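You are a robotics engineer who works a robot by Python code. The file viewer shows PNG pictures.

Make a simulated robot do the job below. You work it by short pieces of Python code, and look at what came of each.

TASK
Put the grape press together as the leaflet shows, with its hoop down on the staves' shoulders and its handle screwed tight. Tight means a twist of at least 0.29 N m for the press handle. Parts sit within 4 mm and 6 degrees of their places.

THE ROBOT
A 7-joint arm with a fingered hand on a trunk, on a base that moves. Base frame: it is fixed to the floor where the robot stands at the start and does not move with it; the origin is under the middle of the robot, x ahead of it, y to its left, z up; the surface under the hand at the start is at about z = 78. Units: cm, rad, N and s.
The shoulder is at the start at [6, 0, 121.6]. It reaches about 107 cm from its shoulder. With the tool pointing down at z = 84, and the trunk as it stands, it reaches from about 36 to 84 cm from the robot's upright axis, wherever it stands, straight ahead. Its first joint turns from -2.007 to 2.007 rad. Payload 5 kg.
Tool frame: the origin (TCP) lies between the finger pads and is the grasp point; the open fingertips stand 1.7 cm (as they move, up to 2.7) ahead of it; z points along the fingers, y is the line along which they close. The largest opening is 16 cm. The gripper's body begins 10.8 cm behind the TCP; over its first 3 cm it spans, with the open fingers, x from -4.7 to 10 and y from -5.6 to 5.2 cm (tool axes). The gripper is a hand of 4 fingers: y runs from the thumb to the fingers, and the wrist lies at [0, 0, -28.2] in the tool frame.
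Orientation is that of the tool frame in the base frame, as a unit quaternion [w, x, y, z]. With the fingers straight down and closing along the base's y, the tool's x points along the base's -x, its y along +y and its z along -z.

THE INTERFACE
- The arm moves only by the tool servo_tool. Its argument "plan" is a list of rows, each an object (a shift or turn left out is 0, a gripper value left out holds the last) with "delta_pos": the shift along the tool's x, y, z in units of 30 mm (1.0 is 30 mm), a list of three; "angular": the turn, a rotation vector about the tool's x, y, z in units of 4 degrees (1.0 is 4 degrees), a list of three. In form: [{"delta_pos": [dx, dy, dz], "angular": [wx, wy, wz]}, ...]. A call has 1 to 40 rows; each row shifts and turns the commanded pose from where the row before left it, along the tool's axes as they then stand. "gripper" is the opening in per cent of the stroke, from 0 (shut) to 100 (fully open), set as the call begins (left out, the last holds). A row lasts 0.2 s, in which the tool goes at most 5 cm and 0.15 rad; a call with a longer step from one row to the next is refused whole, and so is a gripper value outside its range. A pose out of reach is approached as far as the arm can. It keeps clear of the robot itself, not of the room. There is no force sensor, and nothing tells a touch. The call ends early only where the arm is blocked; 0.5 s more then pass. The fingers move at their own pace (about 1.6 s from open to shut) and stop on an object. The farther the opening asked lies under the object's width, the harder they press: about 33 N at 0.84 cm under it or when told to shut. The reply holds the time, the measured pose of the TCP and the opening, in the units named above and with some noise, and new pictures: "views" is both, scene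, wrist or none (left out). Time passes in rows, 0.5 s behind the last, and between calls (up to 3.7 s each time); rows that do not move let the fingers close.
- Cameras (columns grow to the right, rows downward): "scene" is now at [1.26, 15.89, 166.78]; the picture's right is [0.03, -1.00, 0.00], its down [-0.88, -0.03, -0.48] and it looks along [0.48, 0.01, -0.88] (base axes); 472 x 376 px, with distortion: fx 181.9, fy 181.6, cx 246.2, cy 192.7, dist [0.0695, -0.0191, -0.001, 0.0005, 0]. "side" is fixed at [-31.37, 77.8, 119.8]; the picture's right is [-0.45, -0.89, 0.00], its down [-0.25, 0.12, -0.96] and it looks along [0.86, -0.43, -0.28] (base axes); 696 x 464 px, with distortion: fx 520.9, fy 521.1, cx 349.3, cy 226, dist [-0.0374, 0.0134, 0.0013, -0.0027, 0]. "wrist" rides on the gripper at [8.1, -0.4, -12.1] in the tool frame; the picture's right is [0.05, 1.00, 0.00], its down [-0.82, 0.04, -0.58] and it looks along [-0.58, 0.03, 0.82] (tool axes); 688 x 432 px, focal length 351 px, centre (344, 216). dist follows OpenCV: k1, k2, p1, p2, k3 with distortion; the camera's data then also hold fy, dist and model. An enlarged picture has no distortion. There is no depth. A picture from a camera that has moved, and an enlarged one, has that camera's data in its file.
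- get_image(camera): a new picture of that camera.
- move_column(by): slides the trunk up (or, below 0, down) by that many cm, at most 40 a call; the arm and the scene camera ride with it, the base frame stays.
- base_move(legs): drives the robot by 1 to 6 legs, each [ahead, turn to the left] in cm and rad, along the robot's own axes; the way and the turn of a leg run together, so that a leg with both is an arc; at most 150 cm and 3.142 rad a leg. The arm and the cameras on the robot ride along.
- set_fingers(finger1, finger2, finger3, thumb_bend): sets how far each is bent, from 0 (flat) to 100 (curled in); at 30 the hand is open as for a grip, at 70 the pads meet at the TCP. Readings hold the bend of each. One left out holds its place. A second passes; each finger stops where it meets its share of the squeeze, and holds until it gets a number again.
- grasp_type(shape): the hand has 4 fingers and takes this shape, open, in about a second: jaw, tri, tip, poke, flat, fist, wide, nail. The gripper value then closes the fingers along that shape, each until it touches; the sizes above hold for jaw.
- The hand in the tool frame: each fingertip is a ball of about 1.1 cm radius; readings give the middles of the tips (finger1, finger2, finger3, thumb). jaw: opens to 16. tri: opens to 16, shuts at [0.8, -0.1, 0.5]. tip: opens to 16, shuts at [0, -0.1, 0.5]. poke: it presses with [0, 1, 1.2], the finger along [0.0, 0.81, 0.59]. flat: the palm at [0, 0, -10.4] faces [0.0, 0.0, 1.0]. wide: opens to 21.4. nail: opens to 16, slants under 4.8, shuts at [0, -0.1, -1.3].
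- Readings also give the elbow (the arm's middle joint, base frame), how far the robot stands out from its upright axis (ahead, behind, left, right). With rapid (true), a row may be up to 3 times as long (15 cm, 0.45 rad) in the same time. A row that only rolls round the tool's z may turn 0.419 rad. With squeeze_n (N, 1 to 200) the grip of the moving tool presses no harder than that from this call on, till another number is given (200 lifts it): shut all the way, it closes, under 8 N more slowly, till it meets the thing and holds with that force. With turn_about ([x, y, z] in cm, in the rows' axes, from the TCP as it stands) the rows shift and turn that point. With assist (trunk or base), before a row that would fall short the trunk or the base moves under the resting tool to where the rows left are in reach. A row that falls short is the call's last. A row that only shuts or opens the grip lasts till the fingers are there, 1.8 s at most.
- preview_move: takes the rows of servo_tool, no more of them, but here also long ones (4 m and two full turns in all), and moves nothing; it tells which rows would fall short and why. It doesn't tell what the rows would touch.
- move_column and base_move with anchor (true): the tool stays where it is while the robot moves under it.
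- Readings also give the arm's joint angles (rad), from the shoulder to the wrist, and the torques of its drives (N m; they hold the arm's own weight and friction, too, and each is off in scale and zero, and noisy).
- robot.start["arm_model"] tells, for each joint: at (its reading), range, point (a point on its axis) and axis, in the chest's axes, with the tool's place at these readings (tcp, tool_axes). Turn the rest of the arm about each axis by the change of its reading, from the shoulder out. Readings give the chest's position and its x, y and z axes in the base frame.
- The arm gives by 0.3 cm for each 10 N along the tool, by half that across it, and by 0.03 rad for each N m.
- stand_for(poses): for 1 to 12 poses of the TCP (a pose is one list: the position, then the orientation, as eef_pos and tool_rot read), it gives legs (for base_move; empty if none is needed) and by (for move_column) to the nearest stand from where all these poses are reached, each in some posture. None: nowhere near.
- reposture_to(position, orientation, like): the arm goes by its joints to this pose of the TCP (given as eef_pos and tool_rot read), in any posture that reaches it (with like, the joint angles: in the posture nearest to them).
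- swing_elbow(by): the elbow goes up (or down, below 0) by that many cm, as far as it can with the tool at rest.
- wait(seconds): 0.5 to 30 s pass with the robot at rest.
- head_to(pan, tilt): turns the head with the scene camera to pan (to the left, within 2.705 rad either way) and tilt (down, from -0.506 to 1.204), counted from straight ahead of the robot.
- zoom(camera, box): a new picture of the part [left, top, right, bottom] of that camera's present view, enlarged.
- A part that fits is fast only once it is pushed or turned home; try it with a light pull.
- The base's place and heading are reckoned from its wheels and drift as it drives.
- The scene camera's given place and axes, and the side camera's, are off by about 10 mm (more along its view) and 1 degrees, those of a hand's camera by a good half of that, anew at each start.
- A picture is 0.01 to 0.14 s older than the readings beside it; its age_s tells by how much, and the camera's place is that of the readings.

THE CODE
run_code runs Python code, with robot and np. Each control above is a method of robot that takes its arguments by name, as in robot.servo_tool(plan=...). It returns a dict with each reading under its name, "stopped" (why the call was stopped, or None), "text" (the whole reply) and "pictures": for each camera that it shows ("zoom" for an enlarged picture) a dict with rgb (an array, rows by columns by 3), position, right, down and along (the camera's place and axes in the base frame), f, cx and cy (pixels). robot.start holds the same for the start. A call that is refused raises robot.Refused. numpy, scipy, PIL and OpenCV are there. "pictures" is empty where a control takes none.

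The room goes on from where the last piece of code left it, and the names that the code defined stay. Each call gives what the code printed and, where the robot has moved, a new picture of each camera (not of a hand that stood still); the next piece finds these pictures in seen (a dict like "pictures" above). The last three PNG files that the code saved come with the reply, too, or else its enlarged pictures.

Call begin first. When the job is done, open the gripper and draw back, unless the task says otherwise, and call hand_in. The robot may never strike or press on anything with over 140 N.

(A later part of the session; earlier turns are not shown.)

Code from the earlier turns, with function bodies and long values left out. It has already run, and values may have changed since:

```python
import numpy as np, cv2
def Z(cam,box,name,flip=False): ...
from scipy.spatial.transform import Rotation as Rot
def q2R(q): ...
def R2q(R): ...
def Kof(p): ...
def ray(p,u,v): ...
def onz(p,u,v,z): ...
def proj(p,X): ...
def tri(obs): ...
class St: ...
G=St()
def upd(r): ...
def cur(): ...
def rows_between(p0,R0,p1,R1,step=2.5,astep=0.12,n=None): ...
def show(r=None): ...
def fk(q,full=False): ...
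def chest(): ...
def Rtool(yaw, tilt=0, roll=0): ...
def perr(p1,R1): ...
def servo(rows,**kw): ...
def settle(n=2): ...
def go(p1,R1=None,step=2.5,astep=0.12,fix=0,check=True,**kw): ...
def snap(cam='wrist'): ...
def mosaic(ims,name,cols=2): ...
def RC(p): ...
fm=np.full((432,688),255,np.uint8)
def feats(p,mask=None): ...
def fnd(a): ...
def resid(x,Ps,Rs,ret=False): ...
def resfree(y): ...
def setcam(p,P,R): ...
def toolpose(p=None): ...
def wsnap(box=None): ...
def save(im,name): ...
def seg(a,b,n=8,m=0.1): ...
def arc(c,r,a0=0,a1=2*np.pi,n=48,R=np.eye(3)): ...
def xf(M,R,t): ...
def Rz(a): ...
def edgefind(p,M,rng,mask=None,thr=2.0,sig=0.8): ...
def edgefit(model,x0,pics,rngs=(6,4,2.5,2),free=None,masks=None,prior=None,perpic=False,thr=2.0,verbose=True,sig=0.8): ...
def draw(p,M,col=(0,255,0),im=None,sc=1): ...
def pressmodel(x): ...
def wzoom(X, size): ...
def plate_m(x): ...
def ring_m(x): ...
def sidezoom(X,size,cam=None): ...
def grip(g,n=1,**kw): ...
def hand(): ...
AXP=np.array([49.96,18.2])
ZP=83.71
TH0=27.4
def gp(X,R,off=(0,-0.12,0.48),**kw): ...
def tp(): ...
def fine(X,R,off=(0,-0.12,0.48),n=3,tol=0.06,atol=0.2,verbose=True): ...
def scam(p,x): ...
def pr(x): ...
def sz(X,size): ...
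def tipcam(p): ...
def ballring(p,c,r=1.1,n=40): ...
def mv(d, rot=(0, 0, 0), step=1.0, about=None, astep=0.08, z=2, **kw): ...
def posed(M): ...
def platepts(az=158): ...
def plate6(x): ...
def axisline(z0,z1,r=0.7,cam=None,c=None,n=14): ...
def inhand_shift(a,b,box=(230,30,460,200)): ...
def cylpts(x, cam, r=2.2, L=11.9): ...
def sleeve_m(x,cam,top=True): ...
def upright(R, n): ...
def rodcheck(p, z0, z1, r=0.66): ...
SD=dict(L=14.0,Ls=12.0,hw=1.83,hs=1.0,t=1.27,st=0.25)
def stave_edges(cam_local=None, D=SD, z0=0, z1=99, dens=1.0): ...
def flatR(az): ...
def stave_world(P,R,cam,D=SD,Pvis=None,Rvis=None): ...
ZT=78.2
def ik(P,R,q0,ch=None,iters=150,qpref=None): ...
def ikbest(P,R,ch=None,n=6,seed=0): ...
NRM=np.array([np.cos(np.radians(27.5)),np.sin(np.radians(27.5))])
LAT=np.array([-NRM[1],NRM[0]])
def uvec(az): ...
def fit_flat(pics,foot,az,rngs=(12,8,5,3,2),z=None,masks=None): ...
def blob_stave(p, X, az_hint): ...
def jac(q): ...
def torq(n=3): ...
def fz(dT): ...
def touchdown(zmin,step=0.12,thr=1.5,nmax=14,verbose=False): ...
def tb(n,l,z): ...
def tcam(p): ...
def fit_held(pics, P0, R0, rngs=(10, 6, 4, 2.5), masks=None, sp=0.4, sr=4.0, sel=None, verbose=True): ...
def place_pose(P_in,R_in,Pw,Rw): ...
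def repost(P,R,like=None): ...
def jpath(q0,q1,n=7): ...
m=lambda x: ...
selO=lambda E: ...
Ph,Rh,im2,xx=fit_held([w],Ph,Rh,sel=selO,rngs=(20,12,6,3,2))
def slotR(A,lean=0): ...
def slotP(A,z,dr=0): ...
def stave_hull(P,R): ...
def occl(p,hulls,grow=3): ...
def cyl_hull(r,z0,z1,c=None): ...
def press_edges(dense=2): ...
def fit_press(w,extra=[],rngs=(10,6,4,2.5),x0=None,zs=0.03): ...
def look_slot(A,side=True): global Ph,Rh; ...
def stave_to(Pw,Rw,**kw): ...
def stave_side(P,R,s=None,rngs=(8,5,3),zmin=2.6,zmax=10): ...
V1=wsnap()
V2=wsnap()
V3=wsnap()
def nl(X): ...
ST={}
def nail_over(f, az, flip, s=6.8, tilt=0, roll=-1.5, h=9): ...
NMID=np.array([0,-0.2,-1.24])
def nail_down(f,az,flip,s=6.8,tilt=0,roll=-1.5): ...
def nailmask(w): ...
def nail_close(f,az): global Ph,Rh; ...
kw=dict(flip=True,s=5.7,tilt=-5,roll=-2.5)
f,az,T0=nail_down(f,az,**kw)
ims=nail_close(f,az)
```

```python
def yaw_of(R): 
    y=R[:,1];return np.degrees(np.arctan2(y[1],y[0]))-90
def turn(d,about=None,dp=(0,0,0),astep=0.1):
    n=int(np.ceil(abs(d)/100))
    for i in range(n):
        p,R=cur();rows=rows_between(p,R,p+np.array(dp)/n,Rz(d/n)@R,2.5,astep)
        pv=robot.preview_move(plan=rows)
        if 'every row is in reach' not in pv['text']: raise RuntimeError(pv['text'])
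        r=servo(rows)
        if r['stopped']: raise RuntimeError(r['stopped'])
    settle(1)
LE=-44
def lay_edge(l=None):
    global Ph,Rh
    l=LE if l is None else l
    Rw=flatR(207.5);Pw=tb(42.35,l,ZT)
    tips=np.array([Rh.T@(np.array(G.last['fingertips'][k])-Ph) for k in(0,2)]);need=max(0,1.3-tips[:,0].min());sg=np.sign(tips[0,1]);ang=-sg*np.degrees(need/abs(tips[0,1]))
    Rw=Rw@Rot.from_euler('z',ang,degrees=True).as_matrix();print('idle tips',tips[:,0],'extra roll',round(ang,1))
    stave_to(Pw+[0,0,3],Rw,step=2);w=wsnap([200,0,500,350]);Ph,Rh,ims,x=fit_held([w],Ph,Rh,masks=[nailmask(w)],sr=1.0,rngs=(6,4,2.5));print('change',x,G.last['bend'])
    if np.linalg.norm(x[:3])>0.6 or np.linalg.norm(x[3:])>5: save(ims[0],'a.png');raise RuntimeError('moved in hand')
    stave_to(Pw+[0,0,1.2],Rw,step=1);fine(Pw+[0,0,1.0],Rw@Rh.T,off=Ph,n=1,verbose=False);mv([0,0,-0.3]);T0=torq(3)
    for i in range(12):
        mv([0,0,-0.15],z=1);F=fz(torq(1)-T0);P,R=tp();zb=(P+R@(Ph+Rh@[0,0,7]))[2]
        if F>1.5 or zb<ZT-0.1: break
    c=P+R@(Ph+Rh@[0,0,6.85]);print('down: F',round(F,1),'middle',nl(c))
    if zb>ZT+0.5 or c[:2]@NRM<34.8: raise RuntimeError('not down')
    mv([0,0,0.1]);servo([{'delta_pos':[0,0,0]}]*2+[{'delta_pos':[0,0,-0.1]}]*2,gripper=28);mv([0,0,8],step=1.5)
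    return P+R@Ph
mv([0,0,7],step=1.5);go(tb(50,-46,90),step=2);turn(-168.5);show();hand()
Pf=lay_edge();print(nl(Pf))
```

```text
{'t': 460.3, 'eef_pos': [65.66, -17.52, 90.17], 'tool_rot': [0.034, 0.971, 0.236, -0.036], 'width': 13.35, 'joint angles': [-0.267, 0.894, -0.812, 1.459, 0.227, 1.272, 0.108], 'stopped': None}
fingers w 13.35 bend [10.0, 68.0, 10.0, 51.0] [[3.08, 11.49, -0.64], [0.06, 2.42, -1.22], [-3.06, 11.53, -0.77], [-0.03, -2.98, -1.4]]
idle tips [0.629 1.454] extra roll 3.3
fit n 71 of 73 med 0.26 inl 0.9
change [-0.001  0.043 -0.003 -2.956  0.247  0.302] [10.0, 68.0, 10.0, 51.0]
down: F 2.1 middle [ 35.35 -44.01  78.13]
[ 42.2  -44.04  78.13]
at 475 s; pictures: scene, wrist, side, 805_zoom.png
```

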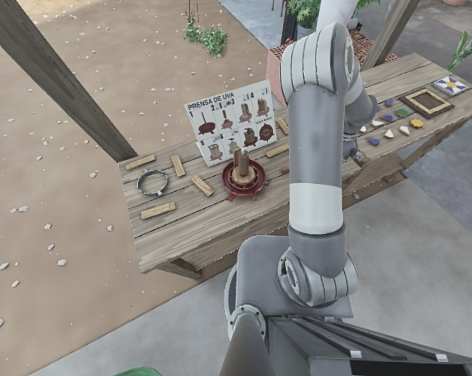

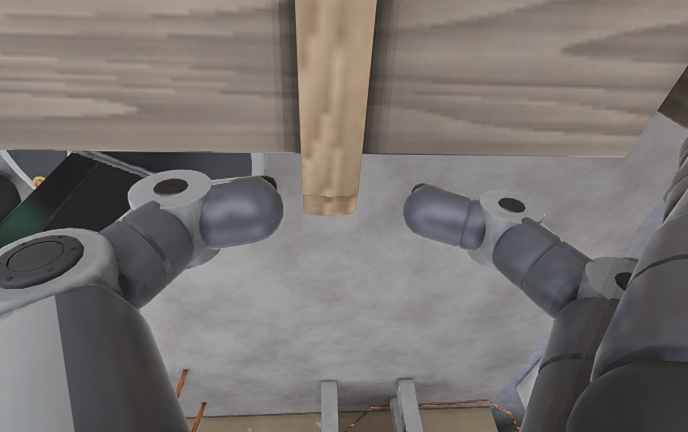

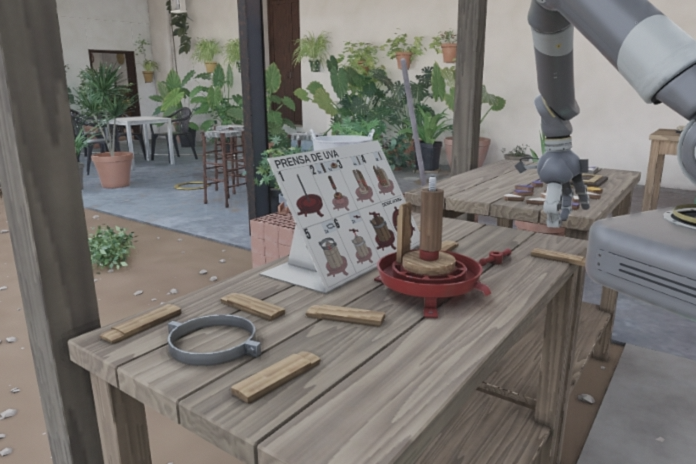

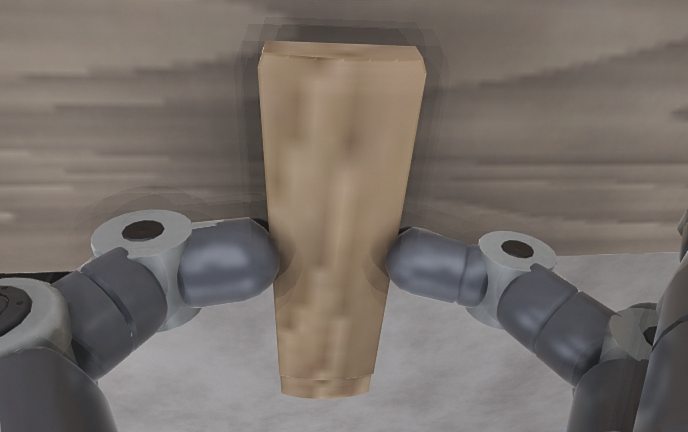

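```python
selO=lambda E:((abs(E[:,2]-11.2)>1.3)&(E[:,2]<13.9))|((abs(E[:,2]-11.86)<0.01)&(abs(E[:,1])<1.3))
def to_edge(l=None):
    l=LE if l is None else l
    go(tb(33,l,100));upd(robot.grasp_type(shape='tip'));grip(36,squeeze_n=200)
    RO=Rtool(207.5,75);PA=tb(26,l,96)
    qA,e,mg=ik(PA,RO,[1.17,0.92,-0.08,2.1,0.92,1.66,-1.96],chest()[0]);repost(PA,RO,qA)
    gp(tb(24.5,l,81),RO,step=2.5);settle()
    w=wsnap([160,20,530,250]);f0=tb(42.25,l,ZT-0.15);m=lambda x:stave_world(x[:3],flatR(x[3]),w,SD,f0,flatR(207.5))
    x=edgefit(m,np.r_[f0,207.5],[w],rngs=(14,8,5,3,2),prior=lambda x:[(x[2]-ZT+0.15)/0.15]);print('at edge',nl(x[:3]),x[3])
    if np.linalg.norm(x[:3]-f0)>0.9 or abs(x[3]-207.5)>5: save(draw(w,m(x)),'a.png');raise RuntimeError('check stave')
    return x
def grab_edge(x,l=None):
    global Ph,Rh
    l=LE if l is None else l
    RO=Rtool(x[3],75);Xg=x[:3]+uvec(x[3])*11.15+[0,0,0.76]
    gp(Xg-np.r_[NRM,0]*3.5,RO,step=1.5);gp(Xg,RO,step=0.8)
    for it in range(3):
        settle(1);w=wsnap([170,10,520,260]);x0=x.copy();m=lambda y:stave_world(y[:3],flatR(y[3]),w,SD,x0[:3],flatR(x0[3]))
        x=edgefit(m,x,[w],rngs=(8,5,3,2),prior=lambda y:[(y[2]-x0[2])/0.15],verbose=False)
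        c=flatR(x[3]).T@(w['tcp']+w['R']@[0,-.12,.48]-x[:3]);d=np.array([0.76,0,11.15])-c;print('pinch in stave frame',c)
        if abs(d[0])<0.1 and abs(d[1])<0.2 and abs(d[2])<0.2: break
        if np.linalg.norm(d)>0.8: save(draw(w,m(x)),'a.png');raise RuntimeError('check stave')
        if it<2: mv(flatR(x[3])@d*0.9)
    grip(27,squeeze_n=8);grip(0);settle(2);servo([{'delta_pos':[0,0,0]}]*3,squeeze_n=20)
    if not 3.1<G.last['width']<3.6: raise RuntimeError('width %s'%G.last['width'])
    R0=w['R'].T@flatR(x[3]);P0=w['R'].T@(x[:3]-w['tcp'])
    mv([0,0,1.5],step=0.6);w=wsnap([170,10,520,260]);Ph,Rh,ims,xx=fit_held([w],P0,R0,sel=selO,rngs=(12,8,4,2.5));print('lifted',Ph,xx,G.last['width'])
    if abs(xx[4])>5 or G.last['width']<3.1: save(ims[0],'a.png');raise RuntimeError('droop')
    gp(tb(35,l,88),Rtool(207.5,72),step=2);gp(tb(41,l,97),Rtool(207.5,50),step=2,astep=0.1);gp(tb(45,l+2,102),Rtool(207.5,-12),step=2,astep=0.09)
    w=wsnap([170,10,520,260]);Ph,Rh,ims,xx=fit_held([w],Ph,Rh,sel=selO,rngs=(16,10,6,3,2));print('upright',Ph,xx,[Rh.T@(np.array(G.last['fingertips'][k])-Ph) for k in(1,3)]);show();return ims
upd(robot.move_column(by=10))
x=to_edge();ims=grab_edge(x);save(ims[0],'a.png')
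```

```text
fit n 70 of 73 med 0.24 inl 0.97
at edge [ 42.13 -44.08  78.07] 207.25433188804345
pinch in stave frame [ 0.869  0.013 11.077]
pinch in stave frame [ 0.763  0.046 11.18 ]
fit n 54 of 50 med 0.13 inl 0.94
lifted [ 1.819 -0.212 11.43 ] [ 0.034  0.143 -0.105  1.268 -1.918 -0.108] 3.38
fit n 56 of 50 med 0.12 inl 1.0
upright [ 2.029 -0.267 11.405] [-0.013 -0.005  0.014  0.246  1.123 -0.02 ] [array([ 0.647, -2.673, 11.057]), array([ 0.794,  2.842, 11.148])]
{'t': 503.7, 'eef_pos': [59.26, -16.69, 102.33], 'tool_rot': [0.027, 0.966, 0.236, -0.101], 'width': 3.37, 'joint angles': [-0.237, 0.745, -0.679, 1.578, -0.047, 1.311, 0.229], 'stopped': None}
at 504 s; pictures: scene, wrist, side, a.png
```

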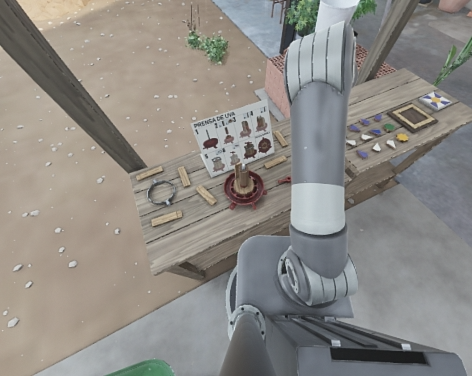

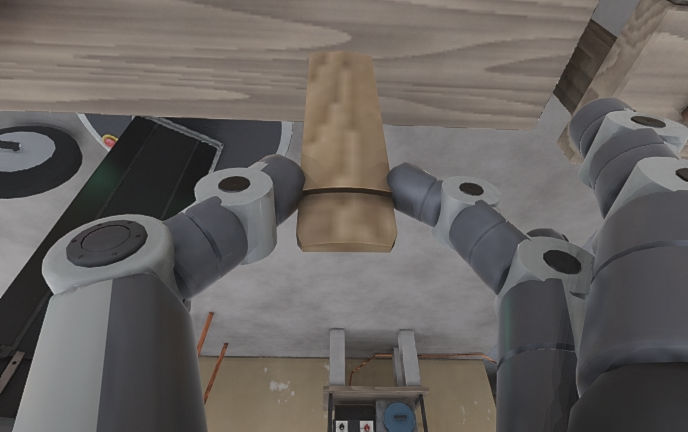

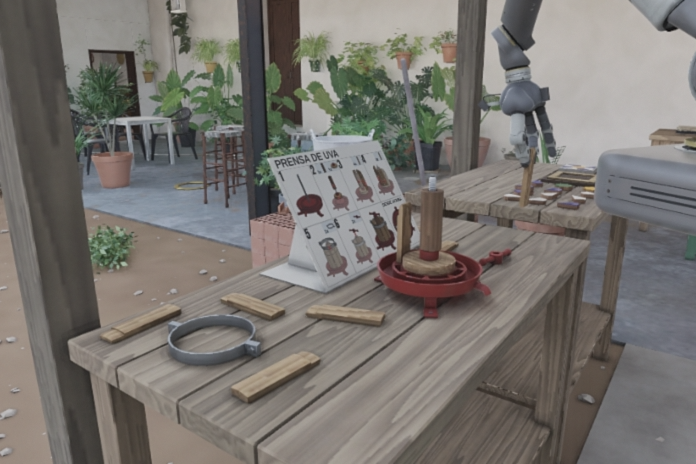

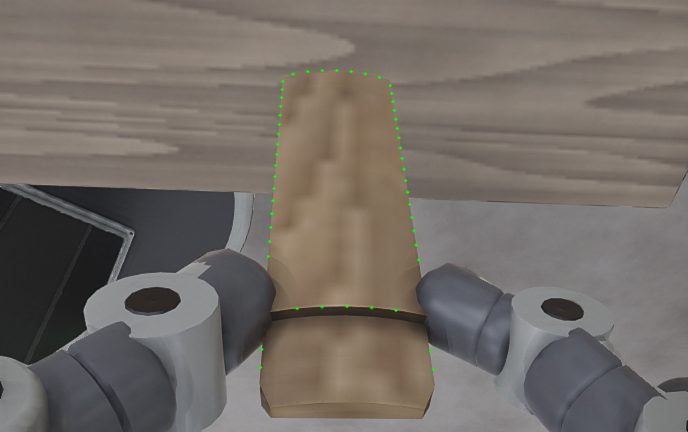

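```python
def stave_az():
    R=cur()[1]@Rh;return np.degrees(np.arctan2(R[1,0],R[0,0]))
def approach_slot(k,lean=3.0,zt=104):
    A=TH0+45*k;A=(A+85)%360-85
    P,R=cur();Pf=P+R@Ph;mv([0,0,zt-Pf[2]],step=2.5,z=1)
    d=A-stave_az();P,R=cur()
    Pt_,Rt_=place_pose(Ph,Rh,slotP(A,zt,3.0),slotR(A,lean))
    if abs(d)>60: turn(d*0.6,dp=(Pt_-P)*0.5)
    go(Pt_,Rt_,step=2.5,astep=0.1)
    stave_to(slotP(A,88,2.0),slotR(A,lean),step=2);stave_to(slotP(A,86,0.2),slotR(A,lean),step=1);stave_to(slotP(A,84.9),slotR(A,lean),step=0.6);settle(1);show()
    return align_slot(A,lean)
def align_slot(A,lean):
    Rs=slotR(A)
    for it,h in enumerate((0.6,0.35,0.3,0.3)):
        e,a,x,ims=look_slot(A,side=False)
        if it>0 and abs(e[0]+0.02)<0.07 and abs(e[1])<0.06: break
        if it==3: break
        P,R=tp();da=np.array([0,lean,0])-a
        mv(Rs@[-(e[0]+0.02)*0.85,-e[1]*0.85,h-e[2]],rot=Rs@da*(np.abs(da).max()>0.5),about=P+R@Ph,step=0.4)
    G.A=A;G.lean=lean;G.x=x;return ims
ims=approach_slot(1);s=sz(slotP(G.A,90),18);mosaic(ims+[s['rgb']],'a.png')
```

```text
{'t': 514.0, 'eef_pos': [51.95, 24.77, 96.43], 'tool_rot': [0.1, 0.797, 0.585, -0.112], 'width': 3.37, 'joint angles': [-0.911, 0.737, -0.412, 1.677, -0.244, 1.159, 0.51], 'stopped': None}
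fit n 56 of 50 med 0.21 inl 0.95
fit n 109 of 480 med 0.34 inl 0.83
press offset [-0.096  0.057  0.123 -0.079] | foot - slot (radial, across, up) [ 0.093 -0.076  1.118] angles [-0.094  2.753  0.212] | change in hand [ 0.027  0.005 -0.026 -0.077  0.15   0.005]
fit n 56 of 50 med 0.21 inl 1.0
fit n 106 of 480 med 0.45 inl 0.8
press offset [-0.134  0.029  0.1   -0.007] | foot - slot (radial, across, up) [ 0.02  -0.001  0.638] angles [-0.077  2.775  0.06 ] | change in hand [ 0.    -0.005 -0.002 -0.024  0.013  0.053]
at 515 s; pictures: scene, wrist, side, a.png
```

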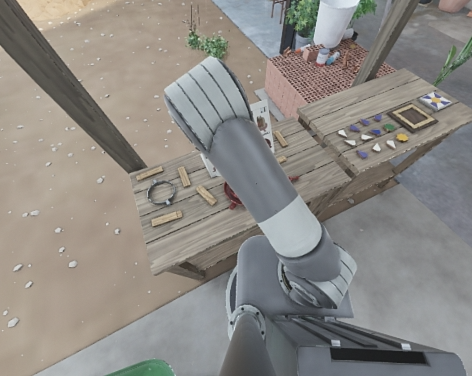

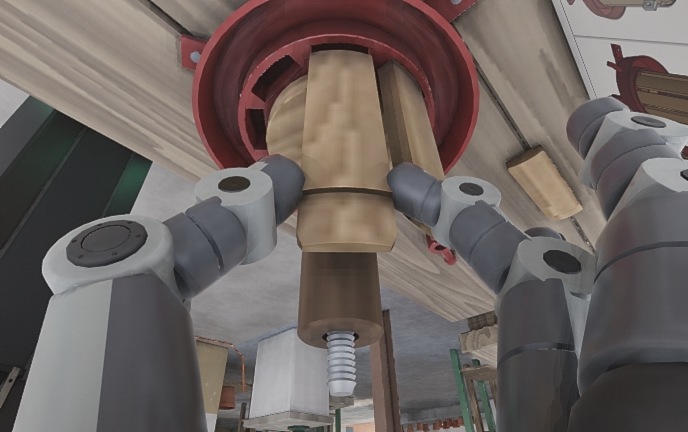

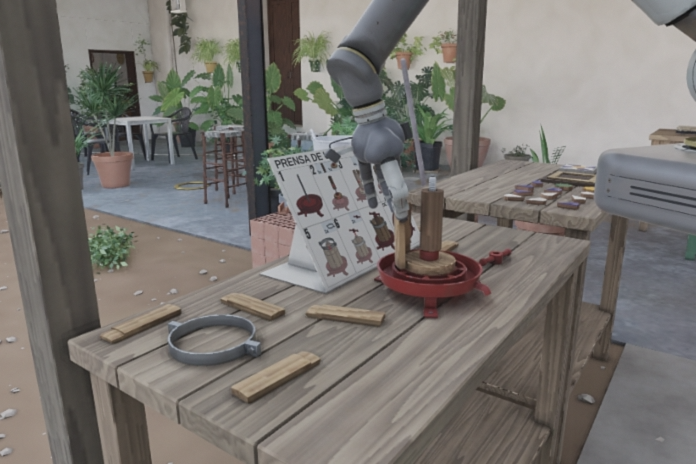

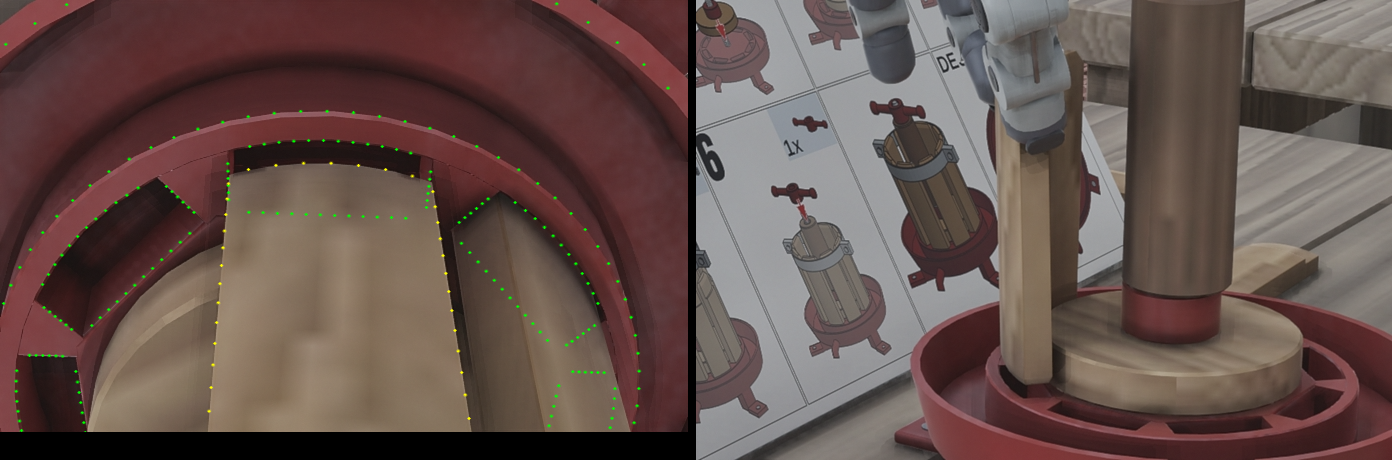

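```python
def push_slot(fmax=5):
    mv([0,0,-0.2],z=1);T0=torq(3);ref=wsnap();L=[]
    for i in range(16):
        mv([0,0,-0.25],z=1);F=fz(torq(1)-T0);w=wsnap();d=(w['tcp']+w['R']@Ph)[2]-ZP-G.x[2];sh=inhand_shift(ref,w,(310,75,380,200));L.append((round(float(d),2),round(F,1),sh[1]))
        if F>fmax or (d>-1.65 and F>3) or abs(sh[1])>3 or d<-2.3: break
    print(L);G.T0=T0;return d,F
d,F=push_slot()
mosaic([wsnap([200,0,520,260])['rgb'],sz(slotP(G.A,90),18)['rgb']],'a.png')
```

```text
[(0.14, -0.1, 0.6), (-0.11, -0.1, 0.6), (-0.29, -0.6, 0.7), (-0.62, -0.4, 0.4), (-0.77, -0.2, 0.3), (-1.06, -0.3, 0.5), (-1.3, -0.5, 0.4), (-1.57, -0.3, 0.4), (-1.8, -0.7, 0.4), (-1.89, 3.9, 0.5), (-1.9, 9.9, 1.5)]
at 526 s; pictures: scene, wrist, side, a.png
```

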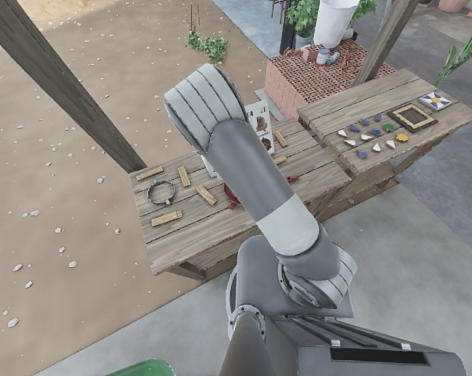

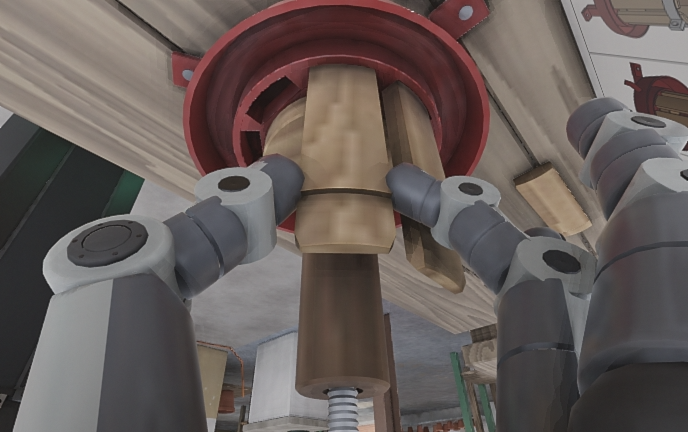

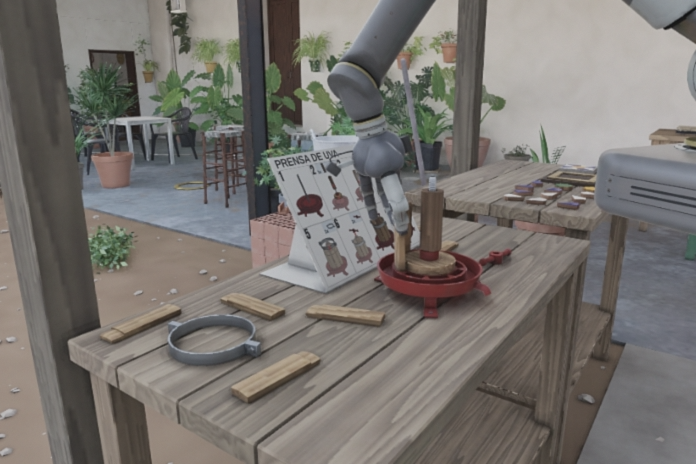

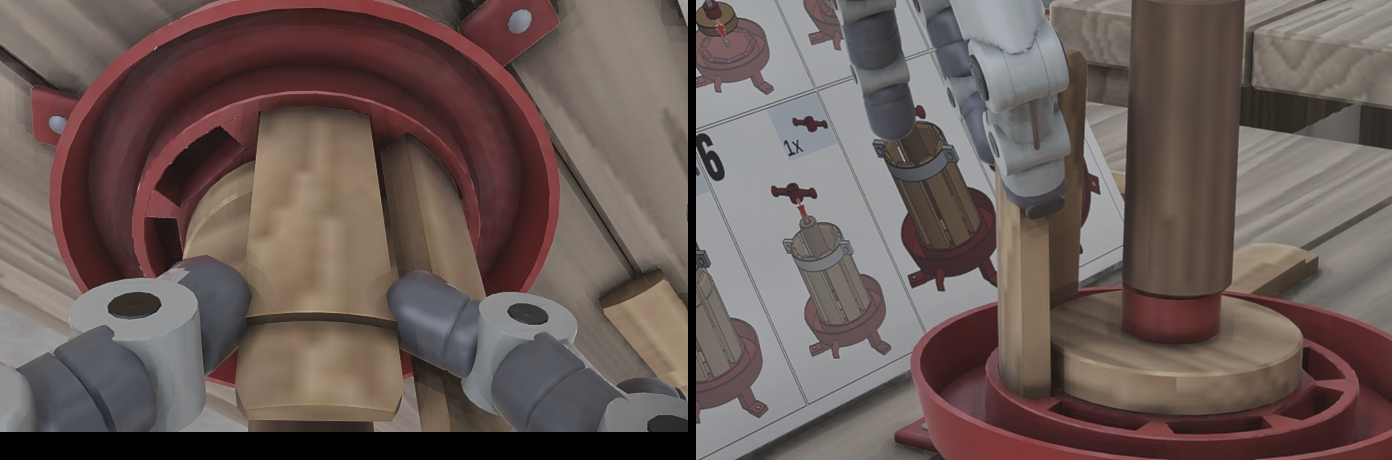

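```python
def release_slot(k,F):
    A=G.A;mv([0,0,min(0.35,0.033*F)]);grip(27);hand()
    mv(uvec(A)*2.0+[0,0,1.0],step=0.6,z=0);mv(uvec(A)*1.0+[0,0,4],step=1.5,z=1,squeeze_n=200)
    G.stand[k%8]=(slotP(A,ZP-1.9),slotR(A));w=wsnap([150,0,540,300]);mv([0,0,10],step=2.5)
    s=sz([*AXP,91],19);im=None;im2=None
    for P,R in G.stand.values():
        E=stave_world(P,R,s);im=draw(s,E[E[:,2]>93.3],im=im);E=stave_world(P,R,w);im2=draw(w,E[E[:,2]>93.3],im=im2)
    return [im2,im]
ims=release_slot(1,F);mosaic(ims,'a.png')
```

```text
tip w 4.13 bend [27.0, 60.0, 27.0, 60.0] [[2.97, 9.5, 0.43], [-0.03, 3.19, 0.6], [-2.93, 9.47, 0.52], [-0.05, -3.28, 0.47]]
at 532 s; pictures: scene, wrist, side, a.png
```

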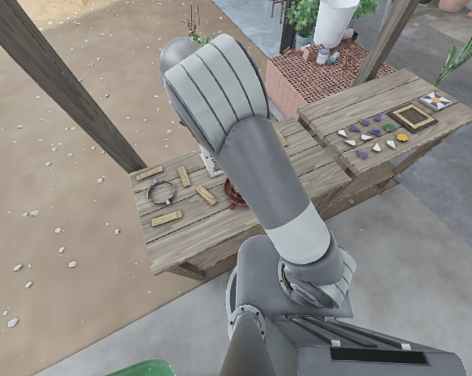

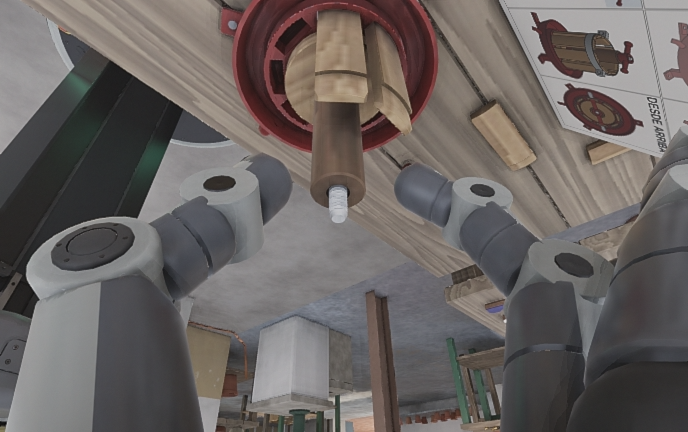

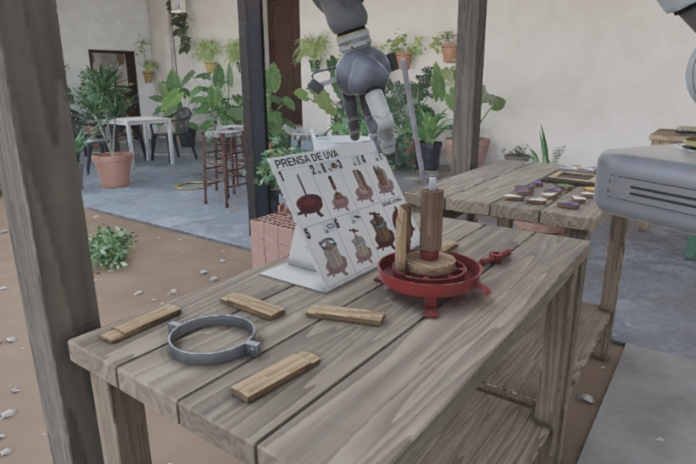

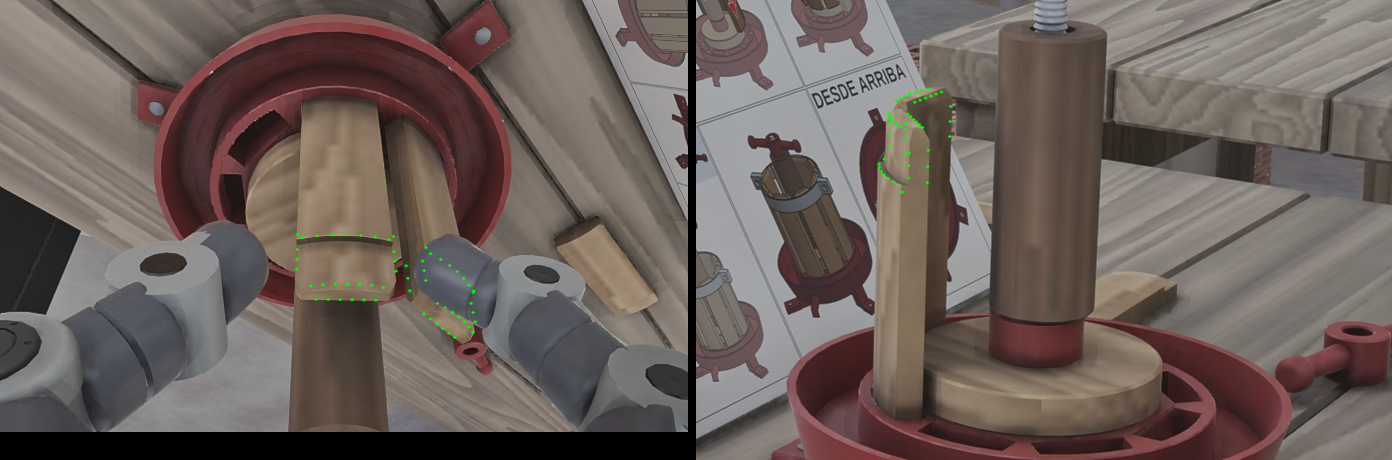

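```python
TMID=np.array([0,-0.12,0.5])
f,az=ST['s7'];Rg=Rtool(az+180,15,-1.5);Xc=f+uvec(az)*1.8
go(tb(58,-40,112),Rtool(az+180,5));upd(robot.move_column(by=-10,anchor=True));grip(32,squeeze_n=200);show()
gp(np.r_[Xc[:2],100]-np.r_[LAT*2+NRM*4,0],Rg,off=TMID);gp(np.r_[Xc[:2],ZT+6]-np.r_[LAT*1+NRM*1,0],Rg,off=TMID,step=2);settle();show()
w=wsnap([180,0,520,300]);f,az,ims=fit_flat([w],f,az,rngs=(16,10,5,3,2));print(f,az);Xc=f+uvec(az)*1.8
gp(np.r_[Xc[:2],ZT+3],Rg,off=TMID,step=1);fine(np.r_[Xc[:2],ZT+2.6],Rg,off=TMID,n=1);mv([0,0,-0.9],step=0.5)
T0=touchdown(ZT+0.8+0.45);hand();mosaic(ims+[sz(Xc+[0,0,3],16)['rgb']],'a.png')
```

```text
{'t': 538.5, 'eef_pos': [70.23, -8.66, 111.95], 'tool_rot': [-0.009, 0.978, 0.203, 0.039], 'width': 5.11, 'joint angles': [-0.227, 0.618, -0.644, 1.192, -0.084, 1.66, 0.283], 'stopped': None}
{'t': 543.2, 'eef_pos': [84.18, -7.85, 84.63], 'tool_rot': [-0.015, 0.97, 0.201, 0.132], 'width': 5.11, 'joint angles': [-0.086, 1.098, -0.475, 1.03, 0.398, 1.068, 0.393], 'stopped': None}
fit n 35 of 67 med 0.22 inl 1.0
[82.881 -7.068 78.2  ] 23.470403294269325
fine 1 [ 0.032 -0.074  0.05 ] [-0.152 -0.399 -0.102]
touch: steps 3 F 2.1 tcp [84.48  -6.398 80.083]
tip w 5.14 bend [2.0, 57.0, 2.0, 57.0] [[3.06, 12.35, -1.31], [0.0, 3.66, 0.53], [-3.0, 12.41, -1.51], [0.01, -3.8, 0.38]]
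at 550 s; pictures: scene, wrist, side, a.png
```

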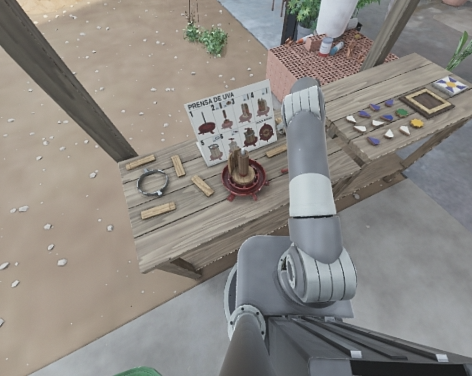

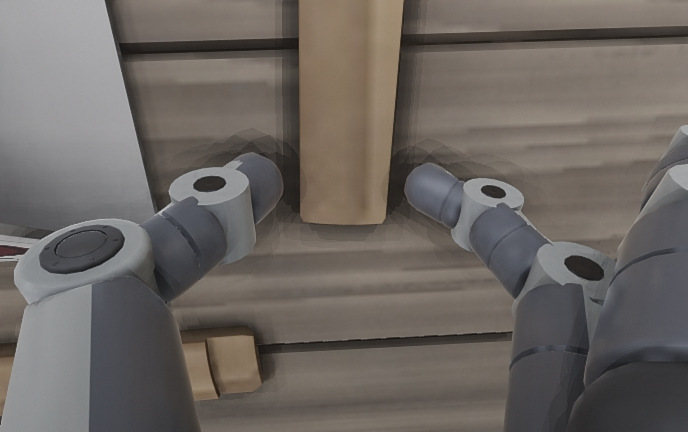

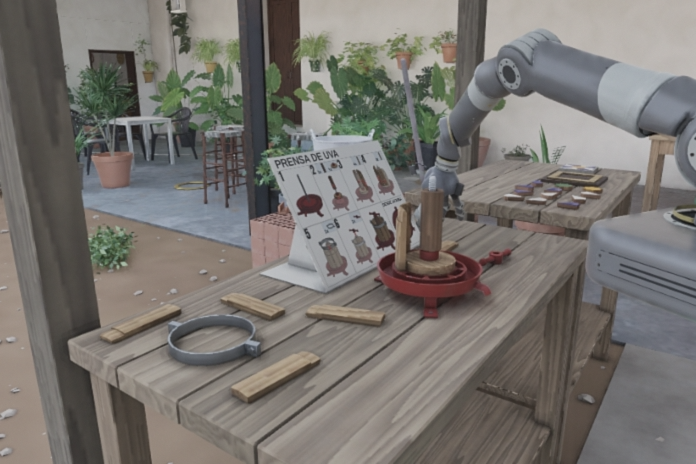

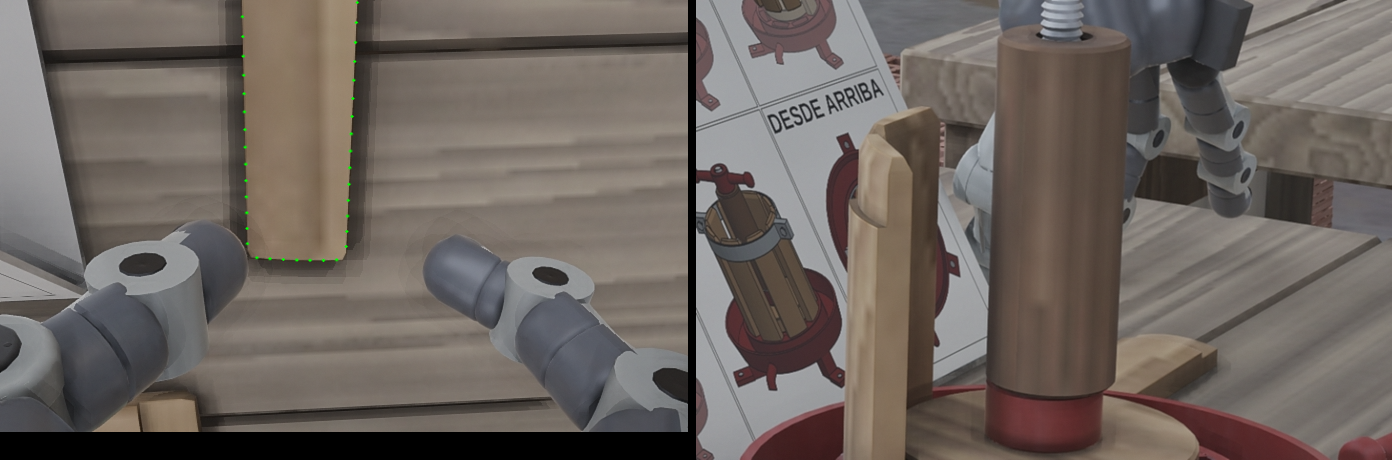

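```python
mv([0,0,-0.08]);print(tp()[0],fz(torq(2)-T0))
grip(0,squeeze_n=3);settle(2);hand();upd(robot.set_fingers(finger1=0,finger3=0));hand();print(tp()[0],fz(torq(2)-T0))
ref=wsnap();mv(np.r_[-2*NRM-2*LAT,0],step=0.6);w=wsnap();print(w['tcp'],fz(torq(2)-T0));hand()
mosaic([ref['rgb'],w['rgb']],'a.png')
```

```text
[84.498 -6.382 80.079] 3.3600772303236837
tip w 3.3 bend [8.0, 63.0, 13.0, 61.0] [[3.0, 11.64, -0.61], [0.05, 2.44, 0.6], [-2.95, 11.12, -0.43], [0.02, -3.07, 0.4]]
fingers w 12.48 bend [16.0, 63.0, 5.0, 61.0] [[2.95, 10.54, 0.04], [0.05, 2.44, 0.6], [-3.03, 11.9, -1.15], [0.07, -3.08, 0.5]]
[84.461 -6.315 80.109] 3.7581761342385134
[83.556 -9.058 80.18 ] 5.186197478479831
fingers w 10.0 bend [34.0, 63.0, 26.0, 61.0] [[2.96, 7.75, 1.3], [-0.02, 2.41, 0.65], [-3.08, 9.31, 0.73], [-0.01, -3.2, 0.45]]
at 559 s; pictures: scene, wrist, side, a.png
```

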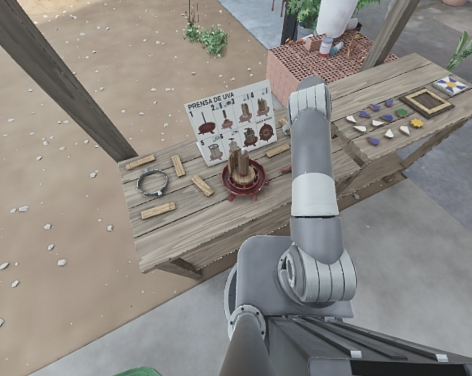

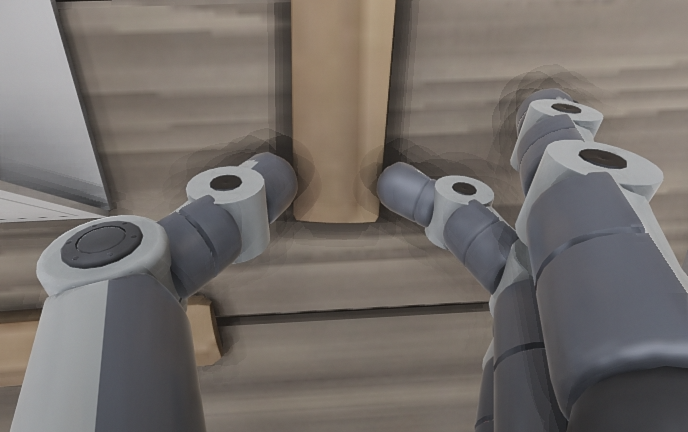

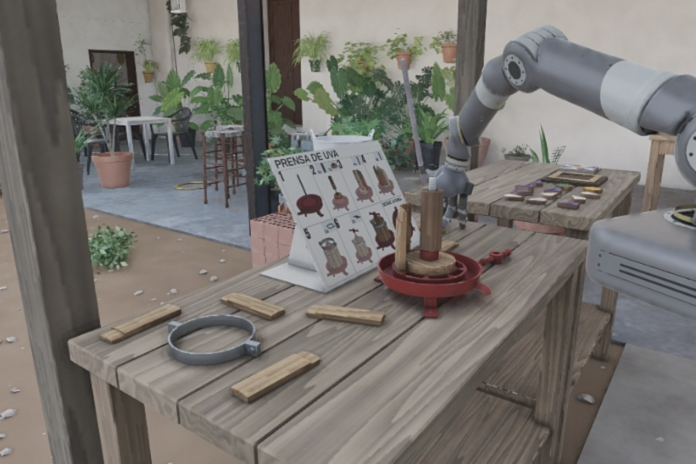

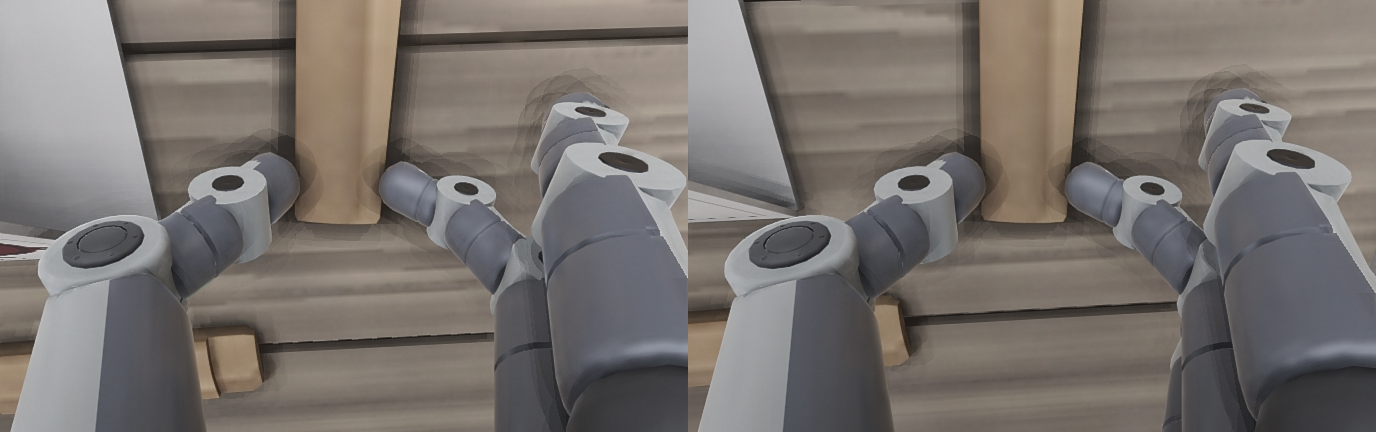

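```python
mv(np.r_[-2*NRM-2.6*LAT,0.03],step=0.8);print(tp()[0],G.last['width'],G.last['fingertips'][1],G.last['fingertips'][3])
for i in range(3):
    mv(np.r_[-4*NRM,0],step=1.0,z=1);print(nl(tp()[0]),G.last['fingertips'][1],G.last['fingertips'][3])
P,R=tp();fp=P+R@TMID
mv([0,0,0.15]);grip(31,squeeze_n=200);mv([0,0,7],step=1.5)
f=np.r_[fp[:2],ZT]-uvec(az)*1.8
kw=dict(flip=False,s=6.8,tilt=0,roll=-1.8)
f,az,ims=nail_over(f,az,**kw);print(nl(f));save(ims[0],'a.png')
```

```text
[ 83.058 -12.08   80.217] 9.99 [-0.02, 2.41, 0.65] [-0.01, -3.2, 0.45]
[ 64.   -49.18  80.07] [-0.02, 2.41, 0.65] [-0.01, -3.2, 0.45]
[ 60.05 -49.28  80.18] [-0.02, 2.41, 0.65] [-0.01, -3.2, 0.45]
[ 56.1  -49.25  80.23] [-0.02, 2.41, 0.65] [-0.01, -3.2, 0.45]
fit n 58 of 73 med 0.24 inl 1.0
stave [ 70.916 -18.28   78.2  ] 23.7296360992991 change [-0.015  0.076  0.   ] 0.2592328050297752
[ 54.46 -48.96  78.2 ]
at 574 s; pictures: scene, wrist, side, a.png
```

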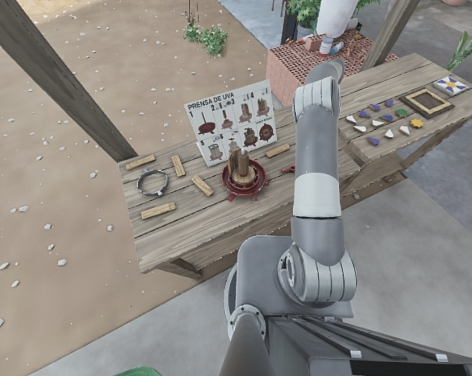

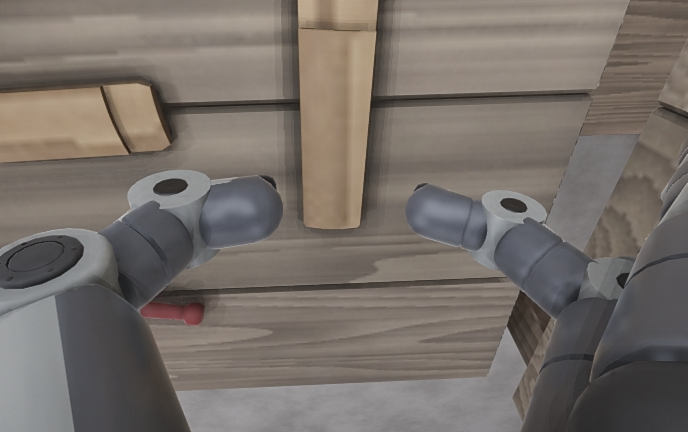

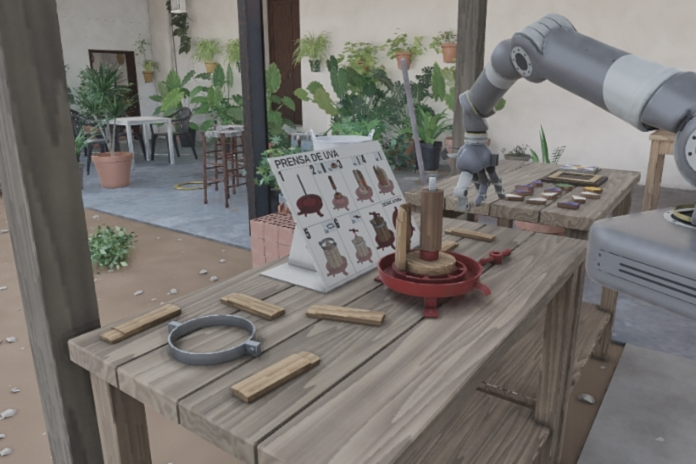

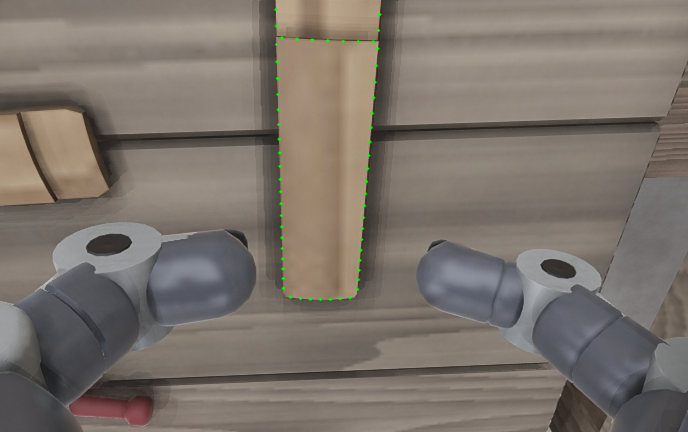

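```python
f,az,T0=nail_down(f,az,**kw);ims=nail_close(f,az)
mv([0,0,8],step=1.5);go(tb(50,-46,90),step=2);turn(183.5);show()
Pf=lay_edge();print(nl(Pf));save(ims[0],'a.png')
```

```text
fit n 58 of 73 med 0.22 inl 1.0
touch: steps 4 F 2.4 tcp [ 77.336 -15.7    77.987]
tip middle height 1.02 off centre [ 1.02  -0.05  -0.003]
widths 3.27 3.21 3.19
fingers w 13.0 bend [14.0, 68.0, 13.0, 51.0] [[3.02, 11.1, -0.59], [0.0, 2.5, -1.21], [-3.0, 11.25, -0.56], [-0.02, -3.01, -1.39]]
fit n 59 of 73 med 0.2 inl 0.98
in hand [-6.841 -0.146 -0.203] [-0.064  0.041 -0.022 -0.111 -0.019 -0.076] [array([1.082, 2.634, 6.835]), array([ 1.092, -2.879,  6.831])]
{'t': 598.2, 'eef_pos': [65.64, -17.7, 90.04], 'tool_rot': [-0.006, -0.234, 0.972, 0.017], 'width': 13.23, 'joint angles': [0.436, 0.737, 0.202, 1.464, -0.447, 1.15, -2.566], 'stopped': None}
idle tips [0.916 1.003] extra roll -1.9
fit n 59 of 73 med 0.17 inl 0.93
change [-0.01   0.002  0.015 -0.245 -0.012 -0.007] [12.0, 68.0, 10.0, 51.0]
down: F 1.6 middle [ 35.46 -44.08  78.16]
[ 42.31 -44.09  78.16]
at 613 s; pictures: scene, wrist, side, a.png
```

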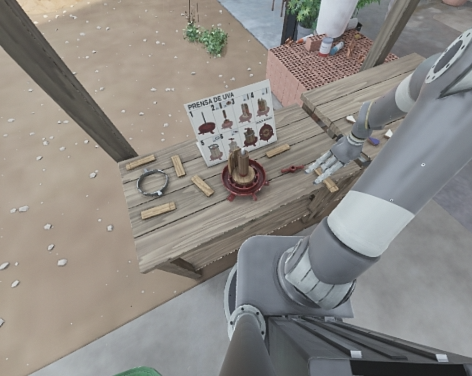

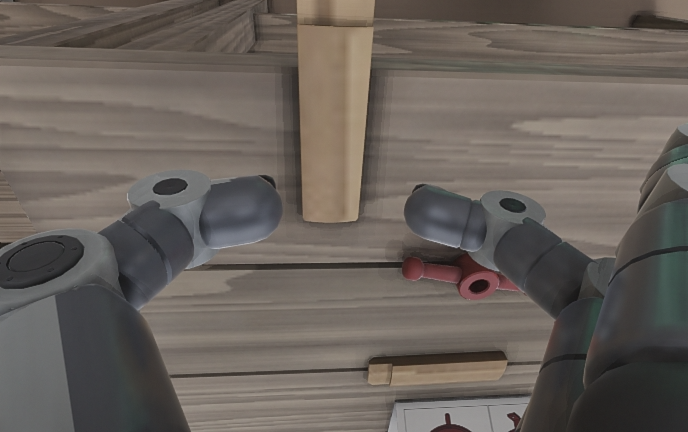

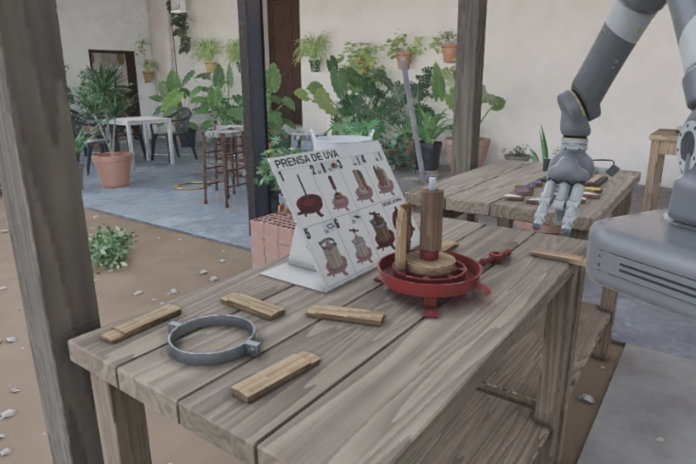

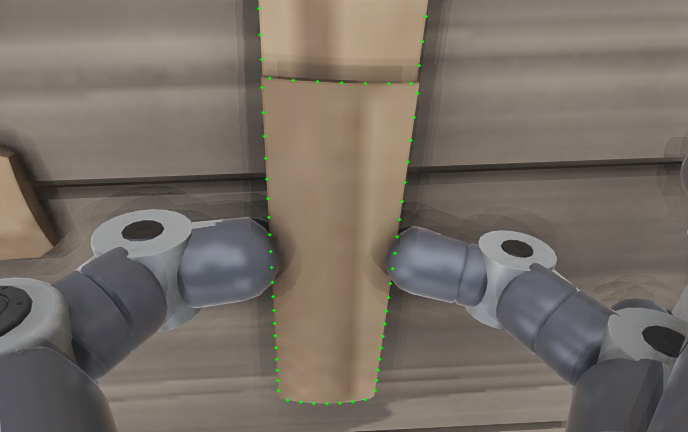

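```python
upd(robot.move_column(by=10))
x=to_edge();ims=grab_edge(x);ims=approach_slot(7);mosaic(ims+[sz(slotP(G.A,90),18)['rgb']],'a.png')
```

```text
fit n 69 of 73 med 0.22 inl 0.97
at edge [ 42.1  -44.06  78.02] 207.3012569168189
pinch in stave frame [ 0.663 -0.215 11.183]
pinch in stave frame [ 0.754 -0.009 11.202]
fit n 56 of 50 med 0.18 inl 0.98
lifted [ 1.732 -0.214 11.449] [ 0.035  0.095 -0.124  0.567 -1.925 -0.107] 3.4
fit n 56 of 50 med 0.13 inl 1.0
upright [ 1.961 -0.249 11.439] [-0.01  -0.003  0.029  0.191  1.191  0.186] [array([ 0.658, -2.625, 11.105]), array([ 0.709,  2.786, 11.11 ])]
{'t': 640.0, 'eef_pos': [59.57, -16.44, 102.32], 'tool_rot': [0.025, 0.966, 0.236, -0.099], 'width': 3.42, 'joint angles': [-0.234, 0.75, -0.672, 1.567, -0.047, 1.318, 0.227], 'stopped': None}
{'t': 649.6, 'eef_pos': [56.56, 15.87, 96.42], 'tool_rot': [-0.014, 0.977, -0.15, -0.149], 'width': 3.42, 'joint angles': [-0.764, 0.908, -0.784, 1.587, 0.298, 1.508, 1.171], 'stopped': None}
fit n 55 of 50 med 0.18 inl 1.0
fit n 100 of 480 med 0.47 inl 0.84
press offset [-0.173 -0.062  0.004 -0.279] | foot - slot (radial, across, up) [0.18  0.072 1.243] angles [0.756 3.222 0.391] | change in hand [ 0.015  0.041 -0.026  0.627  0.227 -0.437]
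fit n 56 of 50 med 0.23 inl 0.98
fit n 96 of 480 med 0.38 inl 0.76
press offset [-0.19  -0.07  -0.015 -0.279] | foot - slot (radial, across, up) [ 0.043 -0.045  0.602] angles [-0.03   3.028 -0.412] | change in hand [ 0.013 -0.005 -0.025  0.027 -0.04   0.229]
at 651 s; pictures: scene, wrist, side, a.png
```

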